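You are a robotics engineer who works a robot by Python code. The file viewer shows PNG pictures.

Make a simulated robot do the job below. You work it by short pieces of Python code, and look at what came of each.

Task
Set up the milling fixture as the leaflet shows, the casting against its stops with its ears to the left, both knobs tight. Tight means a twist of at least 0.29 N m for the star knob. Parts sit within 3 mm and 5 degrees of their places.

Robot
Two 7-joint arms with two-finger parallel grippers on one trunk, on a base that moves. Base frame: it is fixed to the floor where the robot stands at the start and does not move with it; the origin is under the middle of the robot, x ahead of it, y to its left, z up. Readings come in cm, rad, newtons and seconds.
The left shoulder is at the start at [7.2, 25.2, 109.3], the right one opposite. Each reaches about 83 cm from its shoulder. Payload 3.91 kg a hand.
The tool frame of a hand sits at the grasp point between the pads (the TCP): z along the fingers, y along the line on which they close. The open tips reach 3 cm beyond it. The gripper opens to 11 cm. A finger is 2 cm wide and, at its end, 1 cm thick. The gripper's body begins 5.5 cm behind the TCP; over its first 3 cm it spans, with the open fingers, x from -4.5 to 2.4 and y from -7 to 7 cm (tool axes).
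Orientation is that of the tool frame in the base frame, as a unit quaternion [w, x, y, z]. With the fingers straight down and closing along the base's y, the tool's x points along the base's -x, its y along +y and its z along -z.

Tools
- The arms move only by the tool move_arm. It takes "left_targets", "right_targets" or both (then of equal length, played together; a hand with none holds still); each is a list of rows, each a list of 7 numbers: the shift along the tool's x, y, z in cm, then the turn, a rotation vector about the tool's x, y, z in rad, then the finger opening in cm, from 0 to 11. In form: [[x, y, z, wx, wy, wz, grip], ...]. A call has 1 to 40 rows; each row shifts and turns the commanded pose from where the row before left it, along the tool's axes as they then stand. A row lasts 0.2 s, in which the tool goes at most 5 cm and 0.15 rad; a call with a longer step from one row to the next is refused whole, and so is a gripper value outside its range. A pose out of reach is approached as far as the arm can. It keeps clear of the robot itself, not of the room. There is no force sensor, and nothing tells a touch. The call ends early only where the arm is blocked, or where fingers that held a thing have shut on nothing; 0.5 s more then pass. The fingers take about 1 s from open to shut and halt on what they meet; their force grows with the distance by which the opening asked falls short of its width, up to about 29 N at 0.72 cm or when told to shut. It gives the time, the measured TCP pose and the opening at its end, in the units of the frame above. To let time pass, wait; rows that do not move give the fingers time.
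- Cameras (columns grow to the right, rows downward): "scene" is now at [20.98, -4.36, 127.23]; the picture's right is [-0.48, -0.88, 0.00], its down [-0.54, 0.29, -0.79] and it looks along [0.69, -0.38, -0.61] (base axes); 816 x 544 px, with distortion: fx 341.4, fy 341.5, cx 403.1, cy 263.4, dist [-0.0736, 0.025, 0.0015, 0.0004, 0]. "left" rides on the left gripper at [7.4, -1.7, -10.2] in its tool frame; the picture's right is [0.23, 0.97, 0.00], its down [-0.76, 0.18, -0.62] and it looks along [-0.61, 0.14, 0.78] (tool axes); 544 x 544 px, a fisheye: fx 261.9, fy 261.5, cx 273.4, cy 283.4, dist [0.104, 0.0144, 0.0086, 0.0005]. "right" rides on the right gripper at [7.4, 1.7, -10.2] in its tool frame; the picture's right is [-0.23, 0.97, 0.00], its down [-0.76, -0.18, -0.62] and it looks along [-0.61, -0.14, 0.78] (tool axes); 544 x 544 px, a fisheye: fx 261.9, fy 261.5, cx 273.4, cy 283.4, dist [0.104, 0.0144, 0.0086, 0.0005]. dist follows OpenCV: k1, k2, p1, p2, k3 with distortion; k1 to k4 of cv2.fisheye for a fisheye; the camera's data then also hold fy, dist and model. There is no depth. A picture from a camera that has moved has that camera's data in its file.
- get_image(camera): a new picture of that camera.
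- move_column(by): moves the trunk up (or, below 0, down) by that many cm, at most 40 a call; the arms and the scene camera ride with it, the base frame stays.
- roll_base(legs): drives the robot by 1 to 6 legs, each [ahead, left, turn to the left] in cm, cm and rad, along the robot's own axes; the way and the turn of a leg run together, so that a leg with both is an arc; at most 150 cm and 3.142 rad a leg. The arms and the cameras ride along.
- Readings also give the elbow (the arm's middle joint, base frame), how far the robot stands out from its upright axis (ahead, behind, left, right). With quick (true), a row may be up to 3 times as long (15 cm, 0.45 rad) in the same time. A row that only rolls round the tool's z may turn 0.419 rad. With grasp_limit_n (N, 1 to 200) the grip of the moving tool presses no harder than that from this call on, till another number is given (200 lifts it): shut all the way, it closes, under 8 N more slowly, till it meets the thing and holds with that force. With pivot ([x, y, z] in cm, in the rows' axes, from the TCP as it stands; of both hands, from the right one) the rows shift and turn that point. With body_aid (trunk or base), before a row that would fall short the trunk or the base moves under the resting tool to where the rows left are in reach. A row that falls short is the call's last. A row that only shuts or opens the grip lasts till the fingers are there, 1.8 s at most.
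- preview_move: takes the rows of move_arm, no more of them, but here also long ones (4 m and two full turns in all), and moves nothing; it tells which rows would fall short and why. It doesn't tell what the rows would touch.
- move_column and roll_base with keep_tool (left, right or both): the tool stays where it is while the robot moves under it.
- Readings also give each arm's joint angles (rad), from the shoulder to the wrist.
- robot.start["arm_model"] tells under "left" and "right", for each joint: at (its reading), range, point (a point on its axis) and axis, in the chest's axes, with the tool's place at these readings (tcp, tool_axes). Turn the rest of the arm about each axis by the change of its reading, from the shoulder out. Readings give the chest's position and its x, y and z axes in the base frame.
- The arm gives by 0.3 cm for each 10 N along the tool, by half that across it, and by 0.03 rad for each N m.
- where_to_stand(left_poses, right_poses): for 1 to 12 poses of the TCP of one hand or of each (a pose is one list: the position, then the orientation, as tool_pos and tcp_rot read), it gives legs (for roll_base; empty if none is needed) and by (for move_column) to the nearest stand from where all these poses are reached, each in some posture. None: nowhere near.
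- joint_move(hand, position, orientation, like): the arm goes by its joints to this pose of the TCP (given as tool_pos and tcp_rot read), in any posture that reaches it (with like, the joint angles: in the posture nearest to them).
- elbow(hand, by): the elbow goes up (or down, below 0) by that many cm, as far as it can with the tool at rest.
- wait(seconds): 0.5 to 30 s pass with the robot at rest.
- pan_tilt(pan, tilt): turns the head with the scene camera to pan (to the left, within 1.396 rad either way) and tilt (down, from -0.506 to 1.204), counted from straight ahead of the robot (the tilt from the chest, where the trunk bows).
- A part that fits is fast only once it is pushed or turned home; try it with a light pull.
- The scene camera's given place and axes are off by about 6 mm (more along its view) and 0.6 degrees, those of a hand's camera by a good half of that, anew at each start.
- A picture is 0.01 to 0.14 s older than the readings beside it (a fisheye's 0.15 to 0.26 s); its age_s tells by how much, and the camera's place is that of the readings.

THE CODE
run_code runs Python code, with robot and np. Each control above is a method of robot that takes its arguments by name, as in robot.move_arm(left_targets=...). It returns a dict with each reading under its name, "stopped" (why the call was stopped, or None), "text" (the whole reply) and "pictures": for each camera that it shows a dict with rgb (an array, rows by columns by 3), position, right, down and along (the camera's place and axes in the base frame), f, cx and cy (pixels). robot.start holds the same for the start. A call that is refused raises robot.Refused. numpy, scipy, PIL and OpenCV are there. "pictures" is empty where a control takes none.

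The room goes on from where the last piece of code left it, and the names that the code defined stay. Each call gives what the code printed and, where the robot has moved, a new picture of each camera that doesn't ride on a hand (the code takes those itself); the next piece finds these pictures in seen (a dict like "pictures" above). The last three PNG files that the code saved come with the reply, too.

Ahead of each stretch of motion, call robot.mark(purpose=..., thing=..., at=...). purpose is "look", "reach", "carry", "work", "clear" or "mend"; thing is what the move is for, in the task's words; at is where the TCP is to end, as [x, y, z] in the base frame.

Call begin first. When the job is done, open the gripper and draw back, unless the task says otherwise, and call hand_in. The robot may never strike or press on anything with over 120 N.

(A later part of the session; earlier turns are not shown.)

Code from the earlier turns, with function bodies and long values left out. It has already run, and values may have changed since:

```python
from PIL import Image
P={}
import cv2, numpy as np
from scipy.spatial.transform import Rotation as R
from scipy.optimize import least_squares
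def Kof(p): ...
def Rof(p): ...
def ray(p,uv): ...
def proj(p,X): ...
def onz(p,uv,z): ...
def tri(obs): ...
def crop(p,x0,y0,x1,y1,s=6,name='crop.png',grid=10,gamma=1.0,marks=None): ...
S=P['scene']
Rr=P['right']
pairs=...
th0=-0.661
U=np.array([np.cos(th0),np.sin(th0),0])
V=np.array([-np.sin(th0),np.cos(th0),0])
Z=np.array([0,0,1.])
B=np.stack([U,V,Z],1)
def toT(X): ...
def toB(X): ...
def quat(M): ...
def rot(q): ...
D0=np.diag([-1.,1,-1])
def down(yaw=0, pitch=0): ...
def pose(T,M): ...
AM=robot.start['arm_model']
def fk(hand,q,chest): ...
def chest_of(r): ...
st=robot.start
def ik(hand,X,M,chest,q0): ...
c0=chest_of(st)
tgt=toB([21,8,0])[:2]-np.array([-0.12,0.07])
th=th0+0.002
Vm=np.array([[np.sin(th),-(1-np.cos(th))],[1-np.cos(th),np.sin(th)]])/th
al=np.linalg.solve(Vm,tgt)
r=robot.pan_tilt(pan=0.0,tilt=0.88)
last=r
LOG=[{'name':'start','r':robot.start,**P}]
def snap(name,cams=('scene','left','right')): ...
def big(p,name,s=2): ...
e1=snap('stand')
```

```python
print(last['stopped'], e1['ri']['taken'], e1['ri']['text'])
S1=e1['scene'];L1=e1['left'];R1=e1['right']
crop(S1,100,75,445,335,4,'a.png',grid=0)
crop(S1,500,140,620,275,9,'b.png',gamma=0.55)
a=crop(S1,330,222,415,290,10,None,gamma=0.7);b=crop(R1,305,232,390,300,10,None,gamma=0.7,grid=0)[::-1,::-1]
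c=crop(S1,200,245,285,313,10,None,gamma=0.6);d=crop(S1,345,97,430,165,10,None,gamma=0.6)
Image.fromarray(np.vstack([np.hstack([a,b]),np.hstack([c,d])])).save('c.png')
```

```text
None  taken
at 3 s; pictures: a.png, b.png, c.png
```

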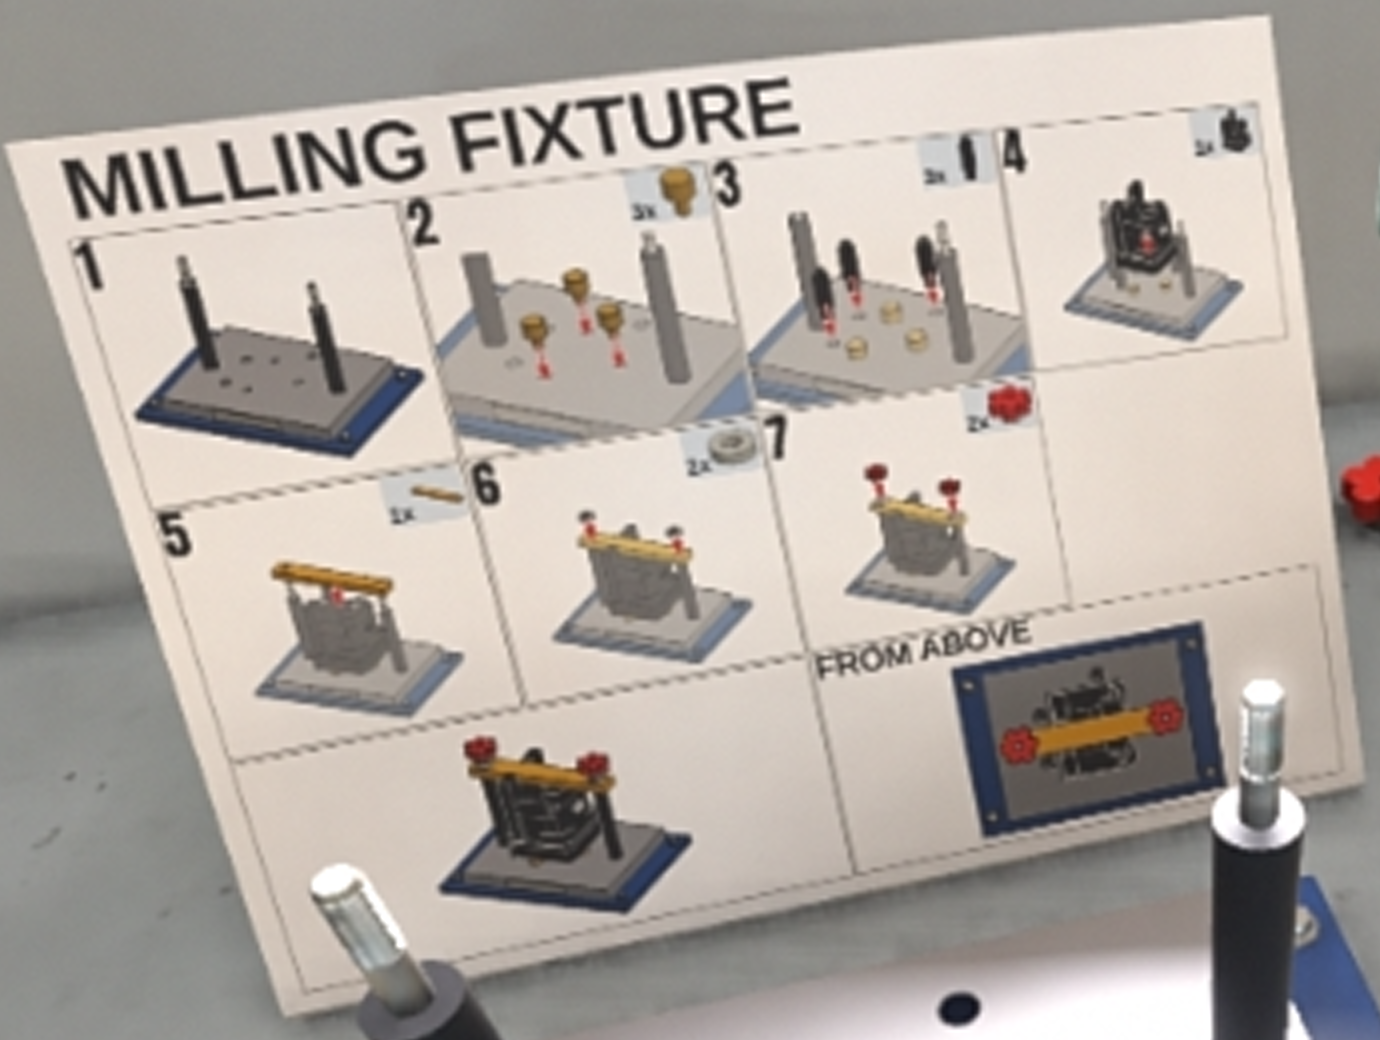

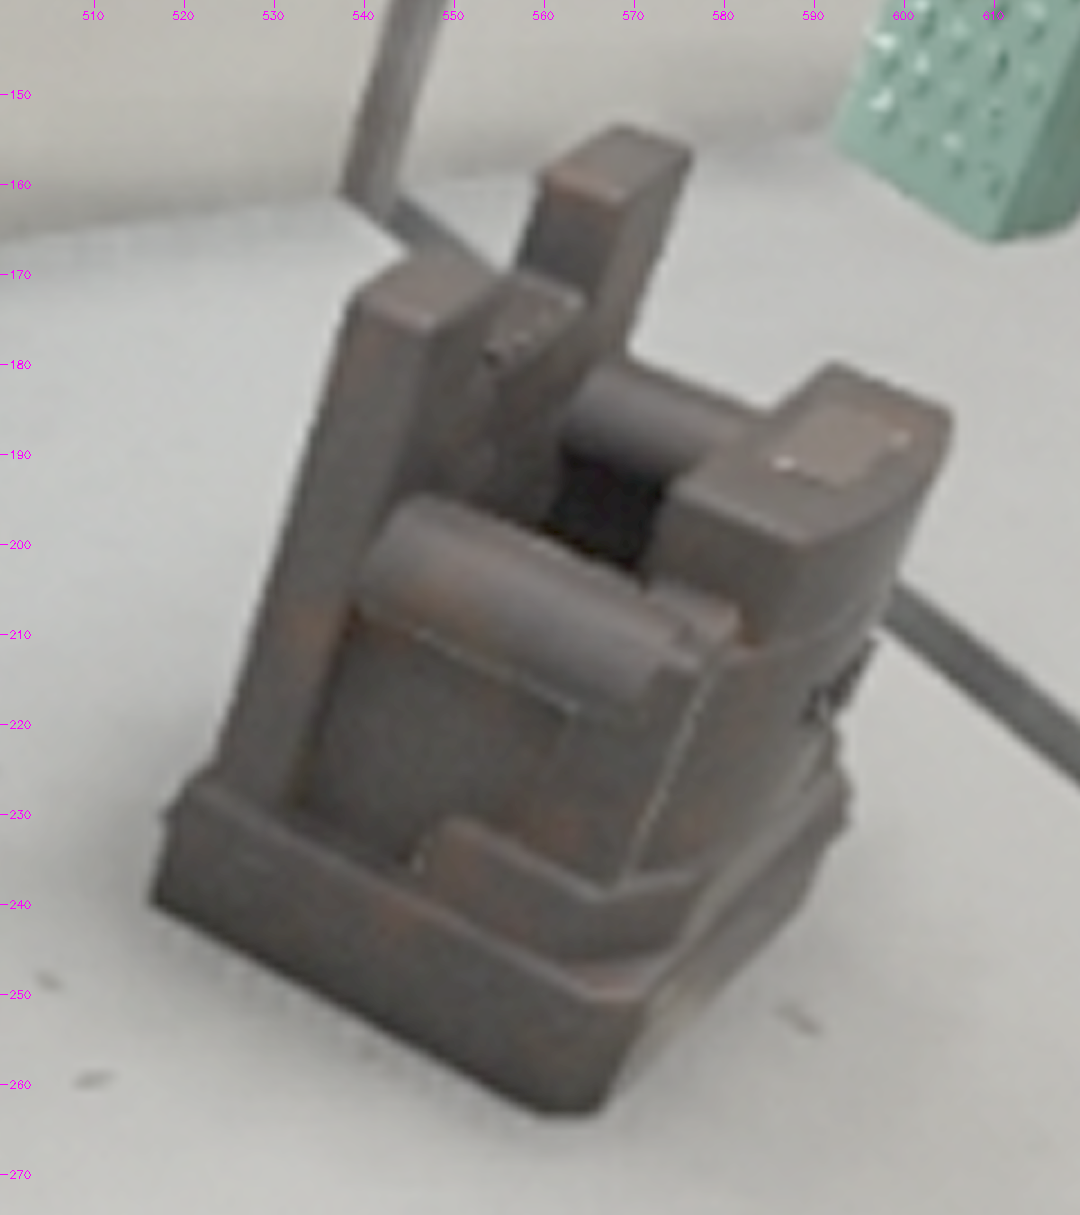

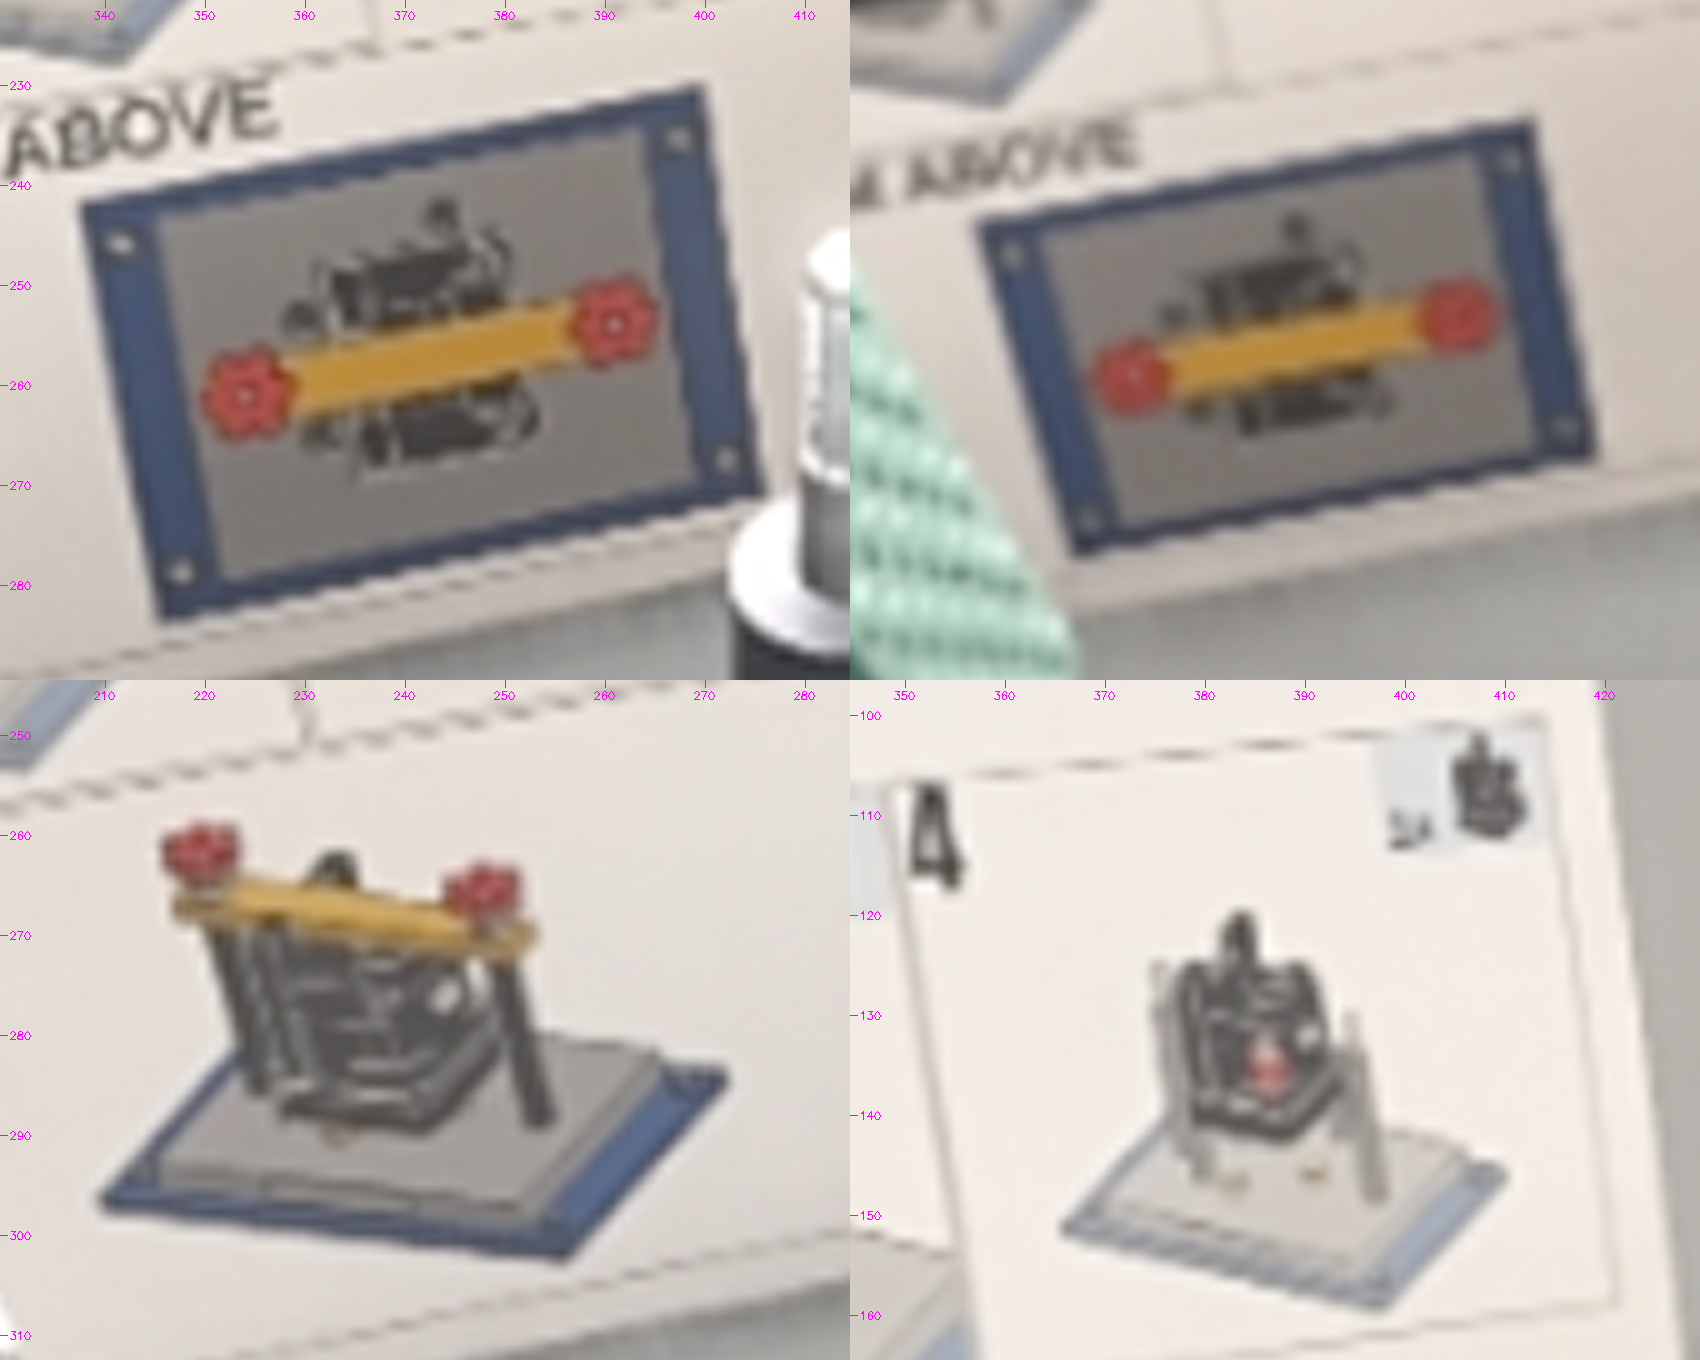

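```python
from scipy.ndimage import map_coordinates, gaussian_filter
def edge_ellipse(p,uv,rmin,rmax,chan='gray',sign=1,n=48,angs=None):
    im=p['rgb'].astype(float)
    g={'gray':im.mean(2),'blue':im[...,2],'red':im[...,0],'green':im[...,1]}[chan]
    c=np.array(uv,float)
    for it in range(3):
        pts=[]
        rs=np.arange(rmin,rmax,0.1)
        for a in (np.linspace(0,2*np.pi,n,endpoint=False) if angs is None else angs):
            xs=c[0]+rs*np.cos(a);ys=c[1]+rs*np.sin(a)
            v=map_coordinates(g,[ys,xs],order=1)
            d=gaussian_filter(np.gradient(v),6)*sign
            i=np.argmax(d); pts.append((xs[i],ys[i]))
        pts=np.array(pts,np.float32)
        keep=np.ones(len(pts),bool)
        for k in range(3):
            el=cv2.fitEllipse(pts[keep]); cc=np.array(el[0]); an=np.radians(el[2])
            q=(pts-cc)@np.array([[np.cos(an),-np.sin(an)],[np.sin(an),np.cos(an)]])
            res=(np.hypot(q[:,0]/el[1][0]*2,q[:,1]/el[1][1]*2)-1)*np.mean(el[1])/2
            keep=np.abs(res)<max(0.3,2.2*np.std(res[keep]))
        c=cc
    return c,pts[keep],float(np.std(res[keep]))
OBS=[]  # (log index, cam, point name, uv, sigma)
def addobs(i,c,k,uv,sig=0.3):
    global OBS
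    OBS=[o for o in OBS if not(o[0]==i and o[1]==c and o[2]==k)]
    OBS.append((i,c,k,np.array(uv,float),sig))
init={(0,'scene'):{k:pairs[k][0] for k in ['hA','hB','hC','p1','p2','p3','barL']},
(0,'right'):{k:pairs[k][1] for k in ['hA','hB','hC','p1','p2','p3','barL']},
(0,'left'):{'hA':(71,487),'p1':(45,457),'p2':(28,503),'hB':(57,519)},
(1,'scene'):{'hA':(567,828),'hB':(561,734),'hC':(680,654),'p1':(637,827),'p2':(620,705),'p3':(721,738),'barL':(1050,685),'barR':(1277,617)},
(1,'left'):{'hA':(374,369),'p1':(328,350),'p3':(262,389),'barL':(46,337)},
(1,'right'):{'hA':(861,255),'hB':(859,334),'hC':(765,395),'p1':(813,247),'p2':(815,353),'p3':(743,313),'barL':(455,340),'barR':(244,409)}}
init[(0,'scene')]['barR']=(1469,645)
for (i,c),d in init.items():
    for k,uv in d.items():
        p=LOG[i][c]
        cc,pts,res=edge_ellipse(p,np.array(uv)/2-.25,0.5,9 if (i,c)==(1,'scene') else 6.5,chan='red')
        w=onz(p,pts,90); ctr=onz(p,cc,90)
        print(i,c,k,cc,round(res,2),'dia',round(2*np.linalg.norm(w-ctr,axis=1).mean(),2),toT(ctr))
        addobs(i,c,k,cc,0.2)
crop(L1,280,140,420,255,9,'a.png')
crop(S,205,235,340,330,9,'b.png')
crop(S1,0,415,150,544,8,'c.png')
```

```text
0 scene hA [419.493 289.4  ] 0.11 dia 1.26 [60.272 13.431 90.   ]
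0 scene hB [423.558 267.03 ] 0.08 dia 1.29 [66.182 13.447 90.   ]
0 scene hC [468.475 258.785] 0.06 dia 1.28 [69.894  5.662 90.   ]
0 scene p1 [441.635 296.113] 0.12 dia 0.81 [59.262  9.768 90.   ]
0 scene p2 [444.82  265.833] 0.1 dia 0.89 [67.125  9.778 90.   ]
0 scene p3 [476.572 283.778] 0.13 dia 0.82 [63.156  4.254 90.   ]
0 scene barL [609.278 308.551] 0.07 dia 1.08 [ 60.533 -16.291  90.   ]
0 scene barR [734.072 322.271] 0.12 dia 1.09 [ 60.444 -34.77   90.   ]
0 right hA [244.247 258.263] 0.08 dia 1.22 [59.833 12.629 90.   ]
0 right hB [233.193 282.523] 0.07 dia 1.2 [65.771 12.669 90.   ]
0 right hC [188.952 283.201] 0.08 dia 1.2 [69.544  4.902 90.   ]
0 right p1 [226.389 246.581] 0.06 dia 0.79 [58.878  8.987 90.   ]
0 right p2 [213.236 279.888] 0.08 dia 0.75 [66.764  9.019 90.   ]
0 right p3 [189.876 253.644] 0.09 dia 0.76 [62.884  3.469 90.   ]
0 right barL [ 82.21  202.164] 0.06 dia 1.07 [ 60.413 -17.144  90.   ]
0 left hA [ 35.231 243.   ] 0.12 dia 1.26 [59.675 13.239 90.   ]
0 left p1 [ 21.996 228.378] 0.17 dia 0.81 [58.737  9.568 90.   ]
0 left p2 [ 13.429 251.202] 0.31 dia 0.72 [66.648  9.617 90.   ]
0 left hB [ 28.168 259.192] 0.13 dia 1.29 [65.584 13.277 90.   ]
1 scene hA [283.292 413.736] 0.13 dia 1.34 [60.787 13.145 90.   ]
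1 scene hB [280.222 366.698] 0.08 dia 1.34 [66.705 13.176 90.   ]
1 scene hC [339.347 326.871] 0.06 dia 1.34 [70.478  5.399 90.   ]
1 scene p1 [318.289 413.068] 0.08 dia 0.94 [59.807  9.488 90.   ]
1 scene p2 [309.934 352.272] 0.1 dia 0.94 [67.706  9.523 90.   ]
1 scene p3 [360.518 368.656] 0.08 dia 0.94 [63.732  4.003 90.   ]
1 scene barL [524.901 342.26 ] 0.06 dia 1.14 [ 61.2   -16.588  90.   ]
1 scene barR [638.088 308.021] 0.11 dia 1.11 [ 61.212 -35.108  90.   ]
1 left hA [186.745 184.584] 0.08 dia 1.33 [60.032 13.107 90.   ]
1 left p1 [163.638 174.97 ] 0.08 dia 0.93 [59.1    9.436 90.   ]
1 left p3 [130.936 194.611] 0.07 dia 0.92 [63.102  3.959 90.   ]
1 left barL [ 22.569 168.09 ] 0.1 dia 1.15 [ 60.766 -16.794  90.   ]
1 right hA [430.11  127.176] 0.09 dia 1.28 [60.136 12.77  90.   ]
1 right hB [429.023 166.726] 0.12 dia 1.26 [66.039 12.781 90.   ]
1 right hC [382.209 197.253] 0.08 dia 1.26 [69.83   5.018 90.   ]
1 right p1 [406.32 123.16] 0.06 dia 0.89 [59.173  9.084 90.   ]
1 right p2 [407.081 176.303] 0.07 dia 0.87 [67.056  9.136 90.   ]
1 right p3 [371.139 156.113] 0.07 dia 0.88 [63.113  3.582 90.   ]
1 right barL [227.344 169.936] 0.06 dia 1.05 [ 60.675 -17.123  90.   ]
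1 right barR [121.694 204.233] 0.11 dia 1.01 [ 60.751 -35.793  90.   ]
at 3 s; pictures: a.png, b.png, c.png
```

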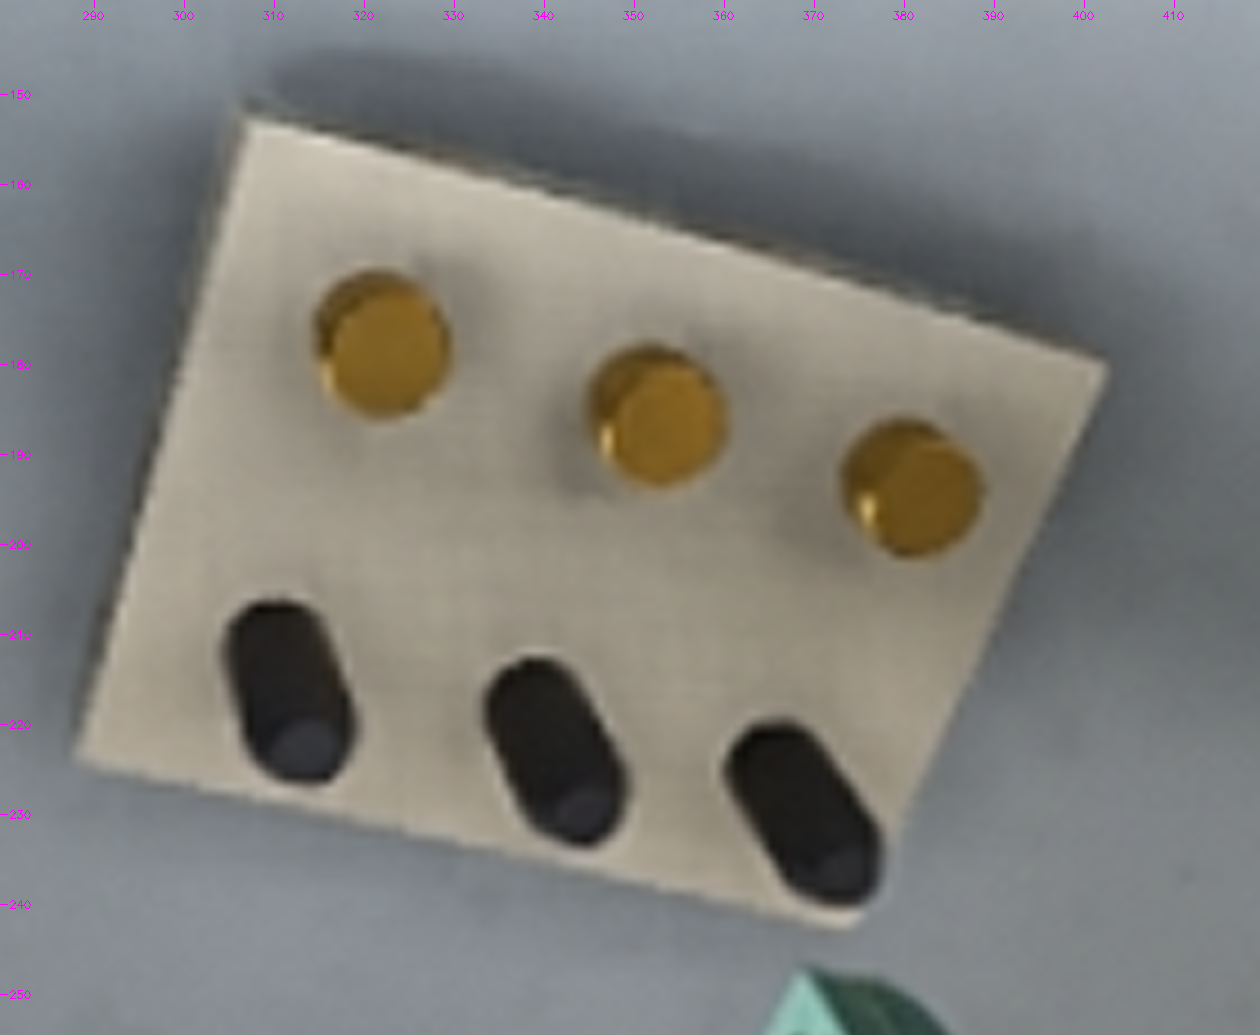

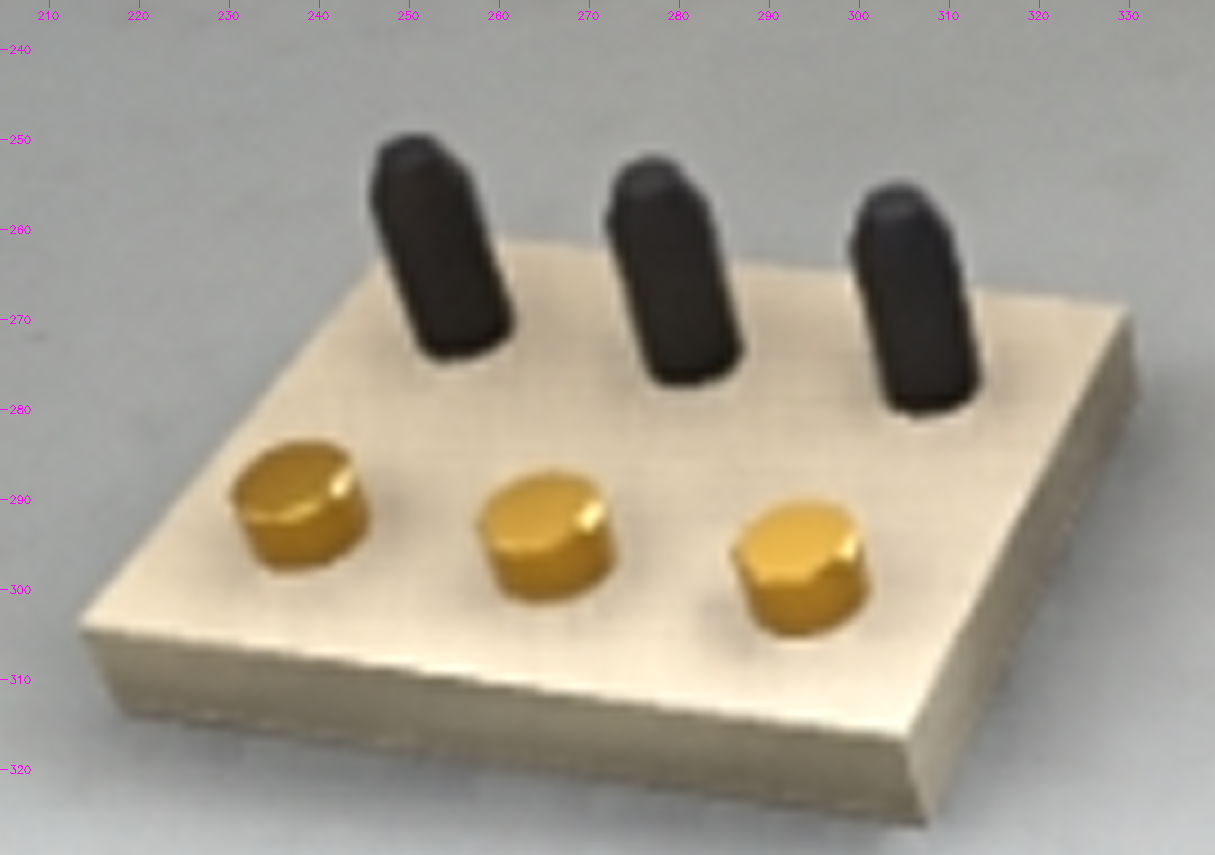

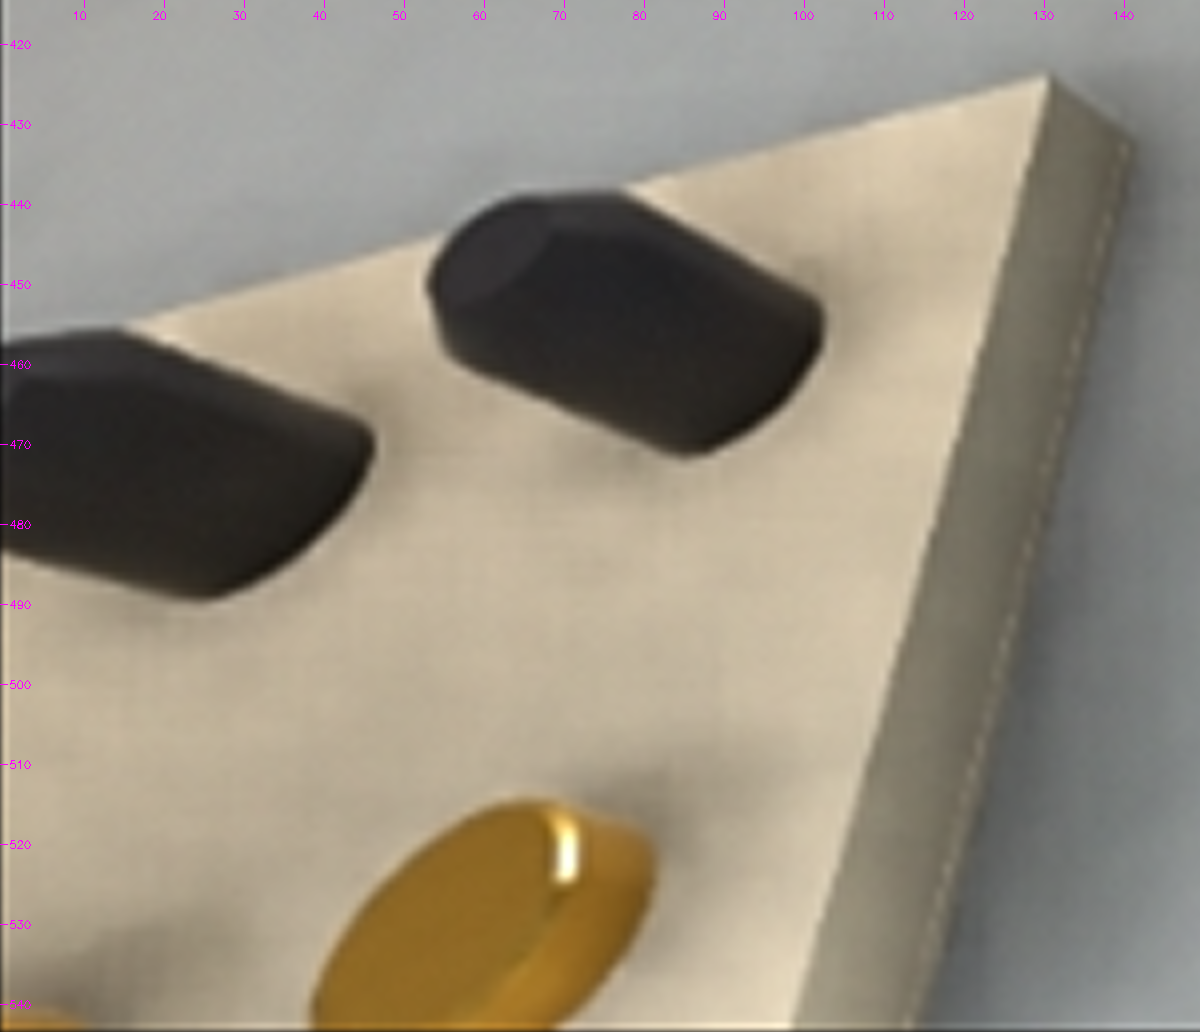

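```python
man={(0,'scene'):{'trFL':(213,304),'trFR':(305.3,316.3),'trBR':(330,268.3),'g1':(237,287.8),'g2':(264.7,291.4),'g3':(293.1,294.7),'k1':(250.3,251.4),'k2':(277,254),'k3':(304.2,256.9)},
(1,'left'):{'trFR':(307,152.3),'trFL':(403,180),'trBR':(288,224),'g3':(322.8,178.8),'g2':(353.5,186.6),'g1':(382.3,194.5),'k3':(313.6,222.2),'k2':(344,229.8),'k1':(372.7,236.8)},
(1,'scene'):{'trBR':(130.7,423.7),'g3':(55.3,532.3),'k3':(61,445.8)}}
for (i,c),d in man.items():
    for k,uv in d.items(): addobs(i,c,k,uv,0.5)
def corner(p,uv,w=4):
    g=cv2.cvtColor(np.ascontiguousarray(p['rgb']),cv2.COLOR_RGB2GRAY)
    g=np.ascontiguousarray(p['rgb'][...,0])
    c=np.array([[uv]],np.float32); cv2.cornerSubPix(g,c,(w,w),(-1,-1),(3,50,0.001)); return c[0,0]
rough={(0,'scene'):{'boltFL':(728,631),'boltFR':(1100,676),'sL':(807,363),'sR':(1082,385),'knobL':(537,422),'knobR':(1158,410)},
(0,'right'):{'boltFL':(598,490),'boltFR':(288,371),'sR':(222,622),'knobR':(149,641)},
(0,'left'):{'boltFL':(163,495)},
(1,'scene'):{'boltFL':(416,997),'boltFR':(947,831),'sL':(368,591),'sR':(832,496),'knobR':(896,389)},
(1,'left'):{'boltFL':(493,311),'sL':(345,541),'sR':(39,489),'knobL':(720,627)},
(1,'right'):{'boltFR':(568,221)}}
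tiles=[]
for (i,c),d in rough.items():
    for k,uv in d.items():
        uv=np.array(uv)/2-.25
        x0,y0=np.round(uv).astype(int)-15
        t=crop(LOG[i][c],x0,y0,x0+30,y0+30,8,None,grid=5,marks=[uv]); cv2.putText(t,f'{i}{c} {k}',(50,230),0,0.5,(0,255,0),1); tiles.append(t)
        addobs(i,c,k,uv,0.6)
def sheet(tiles,nc,name):
    tiles=list(tiles)
    while len(tiles)%nc: tiles.append(np.zeros_like(tiles[0]))
    Image.fromarray(np.vstack([np.hstack(tiles[i:i+nc]) for i in range(0,len(tiles),nc)])).save(name)
sheet(tiles,6,'a.png')
CAL={c:np.zeros(6) for c in ['scene','left','right']}
def cor(p,c,cal=None,extra=None):
    d=CAL[c] if cal is None else cal
    M=Rof(p); pos=p['position']+M@d[:3]; M=M@R.from_rotvec(d[3:]).as_matrix()
    if extra is not None:
        pos=pos+extra[:3]; M=R.from_rotvec(extra[3:]).as_matrix()@M
    q=dict(p); q['position']=pos; q['right'],q['down'],q['along']=M.T
    return q
PT={}; EX={}
def BA(same_z=(('hA','hB','hC','p1','p2','p3'),('trFL','trFR','trBR'),('g1','g2','g3'),('k1','k2','k3'),('boltFL','boltFR'),('sL','sR'),('barL','barR')),extra_res=None,verbose=True):
    global PT,EX
    names=sorted({o[2] for o in OBS}); pics=sorted({(o[0],o[1]) for o in OBS}); cams=['scene','left','right']
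    X0=[]
    for k in names:
        ob=[(cor(LOG[o[0]][o[1]],o[1]),o[3]) for o in OBS if o[2]==k]
        X0.append(PT[k] if k in PT else (tri(ob)[0] if len(ob)>1 else onz(ob[0][0],ob[0][1],90)))
    x0=np.r_[np.concatenate([CAL[c] for c in cams]),np.concatenate([EX.get(pc,np.zeros(6)) for pc in pics]),np.ravel(X0),np.zeros(3)]
    grp={pc:[o for o in OBS if (o[0],o[1])==pc] for pc in pics}
    gi={pc:([names.index(o[2]) for o in grp[pc]],np.array([o[3] for o in grp[pc]]),np.array([o[4] for o in grp[pc]])[:,None]) for pc in pics}
    def un(x):
        return {c:x[6*j:6*j+6] for j,c in enumerate(cams)},x[18:18+6*len(pics)].reshape(-1,6),x[18+6*len(pics):-3].reshape(-1,3),x[-3:]
    def f(x,show=False):
        cal,ex,X,od=un(x); res=[]
        for j,pc in enumerate(pics):
            q=cor(LOG[pc[0]][pc[1]],pc[1],cal[pc[1]],ex[j]); idx,uv,sg=gi[pc]; XX=X[idx]
            if pc[0]==0: XX=R.from_euler('z',od[2]).apply(XX)+[od[0],od[1],0]
            e=(proj(q,XX)-uv)/sg; res.append(e.ravel())
            if show:
                for o,ee in zip(grp[pc],e):
                    if np.abs(ee).max()>2.5: print('  big',o[:3],ee*o[4])
        res.append((ex/[.04,.04,.04,.0012,.0012,.0012]).ravel())
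        res.append(cal['scene']/[.4,.4,.7,.007,.007,.007]);res.append(cal['left']/[.22,.22,.35,.004,.004,.004]);res.append(cal['right']/[.22,.22,.35,.004,.004,.004])
        res.append(od/[.3,.3,.005])
        for g in same_z:
            z=np.array([X[names.index(k),2] for k in g if k in names]); res.append((z-z.mean())/0.01)
        if extra_res: res.append(extra_res(cal,dict(zip(names,X))))
        return np.concatenate(res)
    s=least_squares(f,x0,loss='soft_l1',f_scale=2,x_scale='jac')
    cal,ex,X,od=un(s.x); sd=un(np.sqrt(np.diag(np.linalg.pinv(s.jac.T@s.jac))))
    CAL.update(cal); PT=dict(zip(names,X)); EX=dict(zip(pics,ex))
    f(s.x,True)
    print('cost',s.cost,len(s.fun)-len(s.x),'od',od)
    for c in cams: print(c,cal[c][:3],np.degrees(cal[c][3:]),'sd',sd[0][c][:3],np.degrees(sd[0][c][3:]))
    for j,k in enumerate(names):
        if verbose is True or (verbose and k in verbose): print(k,toT(X[j]),sd[2][j])
BA()
```

```text
cost 19.508723991159396 114 od [ 0.014 -0.015 -0.001]
scene [ 0.309  0.137 -0.372] [-0.243  0.087 -0.421] sd [0.167 0.181 0.219] [0.135 0.153 0.132]
left [-0.045  0.041  0.132] [-0.058 -0.108  0.161] sd [0.195 0.166 0.233] [0.177 0.134 0.139]
right [0.124 0.041 0.052] [-0.153 -0.017 -0.164] sd [0.172 0.168 0.235] [0.153 0.136 0.144]
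barL [ 60.966 -17.267  89.477] [0.188 0.283 0.392]
barR [ 61.098 -36.25   89.477] [0.229 0.395 0.392]
boltFL [54.679 21.077 87.665] [0.244 0.177 0.404]
boltFR [54.941 -7.433 87.665] [0.185 0.22  0.405]
g1 [55.012 42.644 89.877] [0.343 0.262 0.395]
g2 [55.074 37.675 89.877] [0.317 0.236 0.395]
g3 [55.083 32.708 89.877] [0.29  0.212 0.395]
hA [60.33  12.98  89.488] [0.23  0.172 0.383]
hB [66.314 13.023 89.488] [0.259 0.184 0.383]
hC [70.178  5.163 89.488] [0.251 0.218 0.383]
k1 [60.989 42.538 93.085] [0.378 0.246 0.376]
k2 [61.022 37.579 93.085] [0.351 0.223 0.376]
k3 [61.08  32.677 93.085] [0.324 0.202 0.376]
knobL [79.855 49.649 89.939] [0.841 0.259 0.595]
knobR [ 95.594 -20.549  89.884] [0.759 1.338 0.848]
p1 [59.366  9.268 89.487] [0.215 0.175 0.383]
p2 [67.348  9.327 89.488] [0.251 0.195 0.383]
p3 [63.385  3.707 89.488] [0.215 0.199 0.383]
sL [ 63.215  16.373 106.97 ] [0.251 0.178 0.281]
sR [ 63.382  -2.642 106.971] [0.194 0.234 0.281]
trBR [64.18  29.809 88.563] [0.328 0.192 0.404]
trFL [52.035 45.664 88.563] [0.342 0.287 0.404]
trFR [52.185 29.664 88.563] [0.266 0.208 0.404]
at 3 s; pictures: a.png
```

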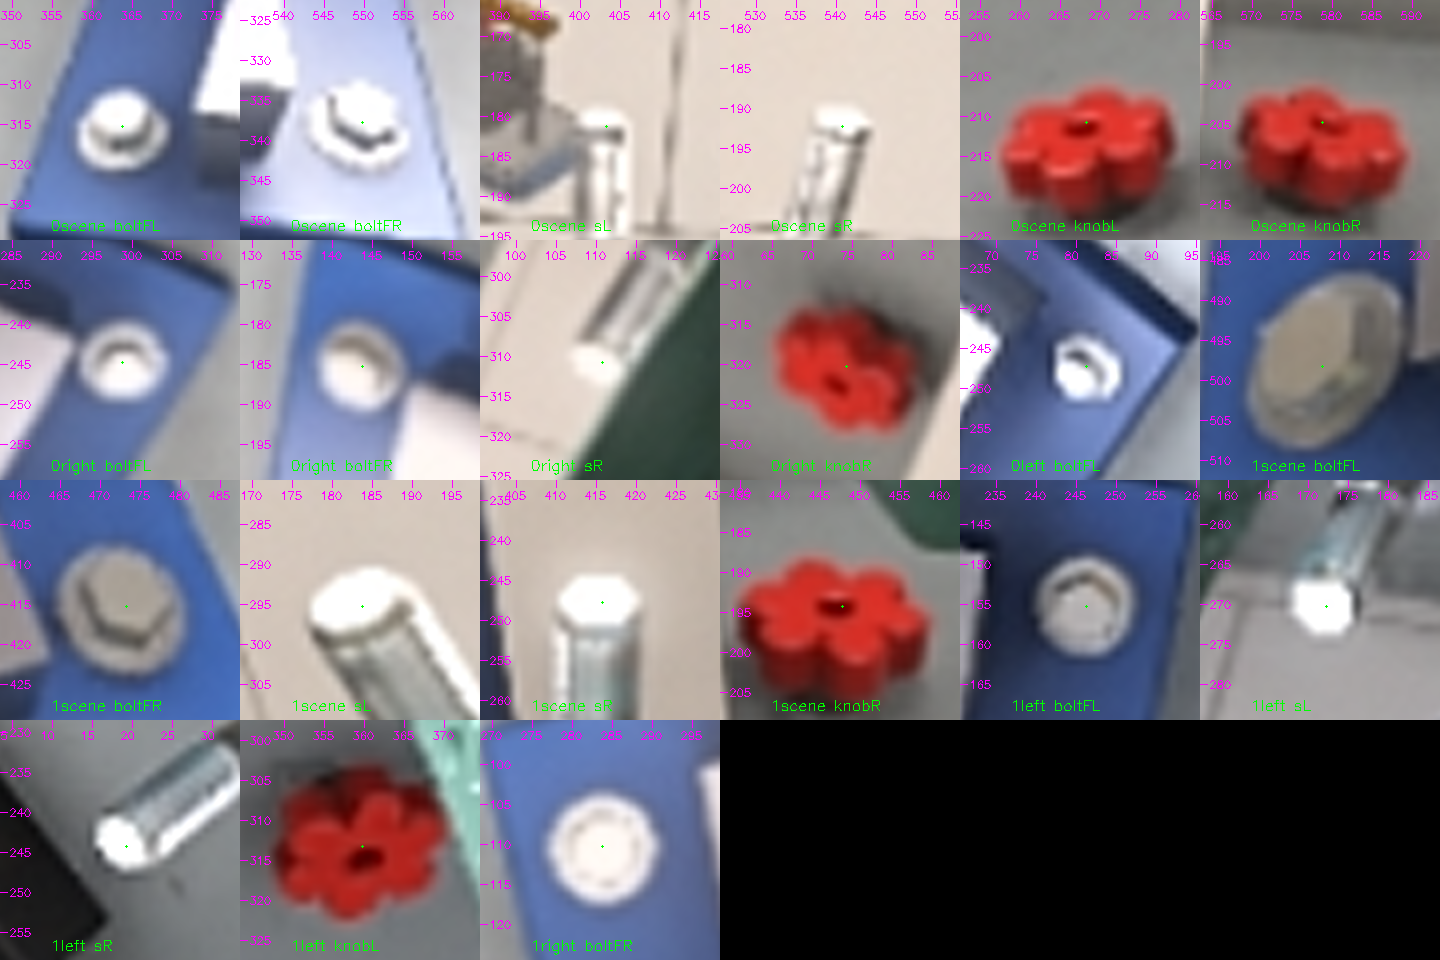

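```python
th0=-0.653
U=np.array([np.cos(th0),np.sin(th0),0]);V=np.array([-np.sin(th0),np.cos(th0),0]);B=np.stack([U,V,Z],1)
for i,c,k,uv in [(0,'scene','knobL',(267.6,211.3)),(0,'scene','knobR',(579.3,205.2)),(0,'right','knobR',(73,322.8)),(1,'scene','knobR',(446.9,194.4)),(1,'left','knobL',(360.1,314.8)),(0,'scene','sL',(402.8,180.6)),(0,'scene','sR',(541,191.2)),(0,'right','sR',(110.1,311.2)),(1,'scene','sL',(183.3,294.7)),(1,'scene','sR',(415.3,247.3)),(1,'left','sL',(171.8,270.3)),(1,'left','sR',(18.7,244))]: addobs(i,c,k,uv,0.4)
OBS=[o for o in OBS if not o[2].startswith('bolt')]
def toolpose(r,h): return np.array(r[h+'_tool_pos'],float),rot(r[h+'_tcp_rot'])
NOM={'left':dict(position=np.array([7.4,-1.7,-10.2]),right=np.array([0.23,0.97,0]),down=np.array([-0.76,0.18,-0.62]),along=np.array([-0.61,0.14,0.78])),
'right':dict(position=np.array([7.4,1.7,-10.2]),right=np.array([-0.23,0.97,0]),down=np.array([-0.76,-0.18,-0.62]),along=np.array([-0.61,-0.14,0.78]))}
for e in LOG:
    for h in ['left','right']:
        t,M=toolpose(e['r'],h); print(h,(e[h]['position']-t)@M,(M.T@Rof(e[h])).T.ravel())
tiles=[]
for h in ['left','right']:
    t,M=toolpose(e1['r'],h); q=cor(e1[h],h)
    for s in [-1,1]:
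        pts=np.array([[x,s*y,z] for x in (-1,1) for y in (5.5,6.5) for z in (3,2,1,0)])
        uv=proj(q,t+pts@M.T); c=uv.mean(0)
        tiles.append(crop(q,c[0]-40,c[1]-35,c[0]+40,c[1]+55,8,None,marks=uv,gamma=0.8))
sheet(tiles,2,'a.png')
t,M=toolpose(e1['r'],'right'); q=cor(S1,'scene')
pts=np.array([[x,s*y,z] for s in (-1,1) for x in (-1,1) for y in (5.5,6.5) for z in (3,2,1,0,-1,-2,-3,-4)])
crop(q,430,0,720,200,5,'b.png',marks=proj(q,t+pts@M.T))
```

```text
left [  7.44   -1.72  -10.147] [ 0.228  0.974 -0.003 -0.762  0.177 -0.623 -0.606  0.144  0.782]
right [  7.334   1.866 -10.252] [-0.224  0.975  0.002 -0.762 -0.174 -0.624 -0.608 -0.142  0.781]
left [  7.47   -1.841 -10.13 ] [ 0.226  0.974 -0.    -0.762  0.177 -0.622 -0.606  0.141  0.783]
right [  7.377   1.833 -10.258] [-0.227  0.974 -0.003 -0.761 -0.179 -0.623 -0.607 -0.139  0.782]
at 3 s; pictures: a.png, b.png
```

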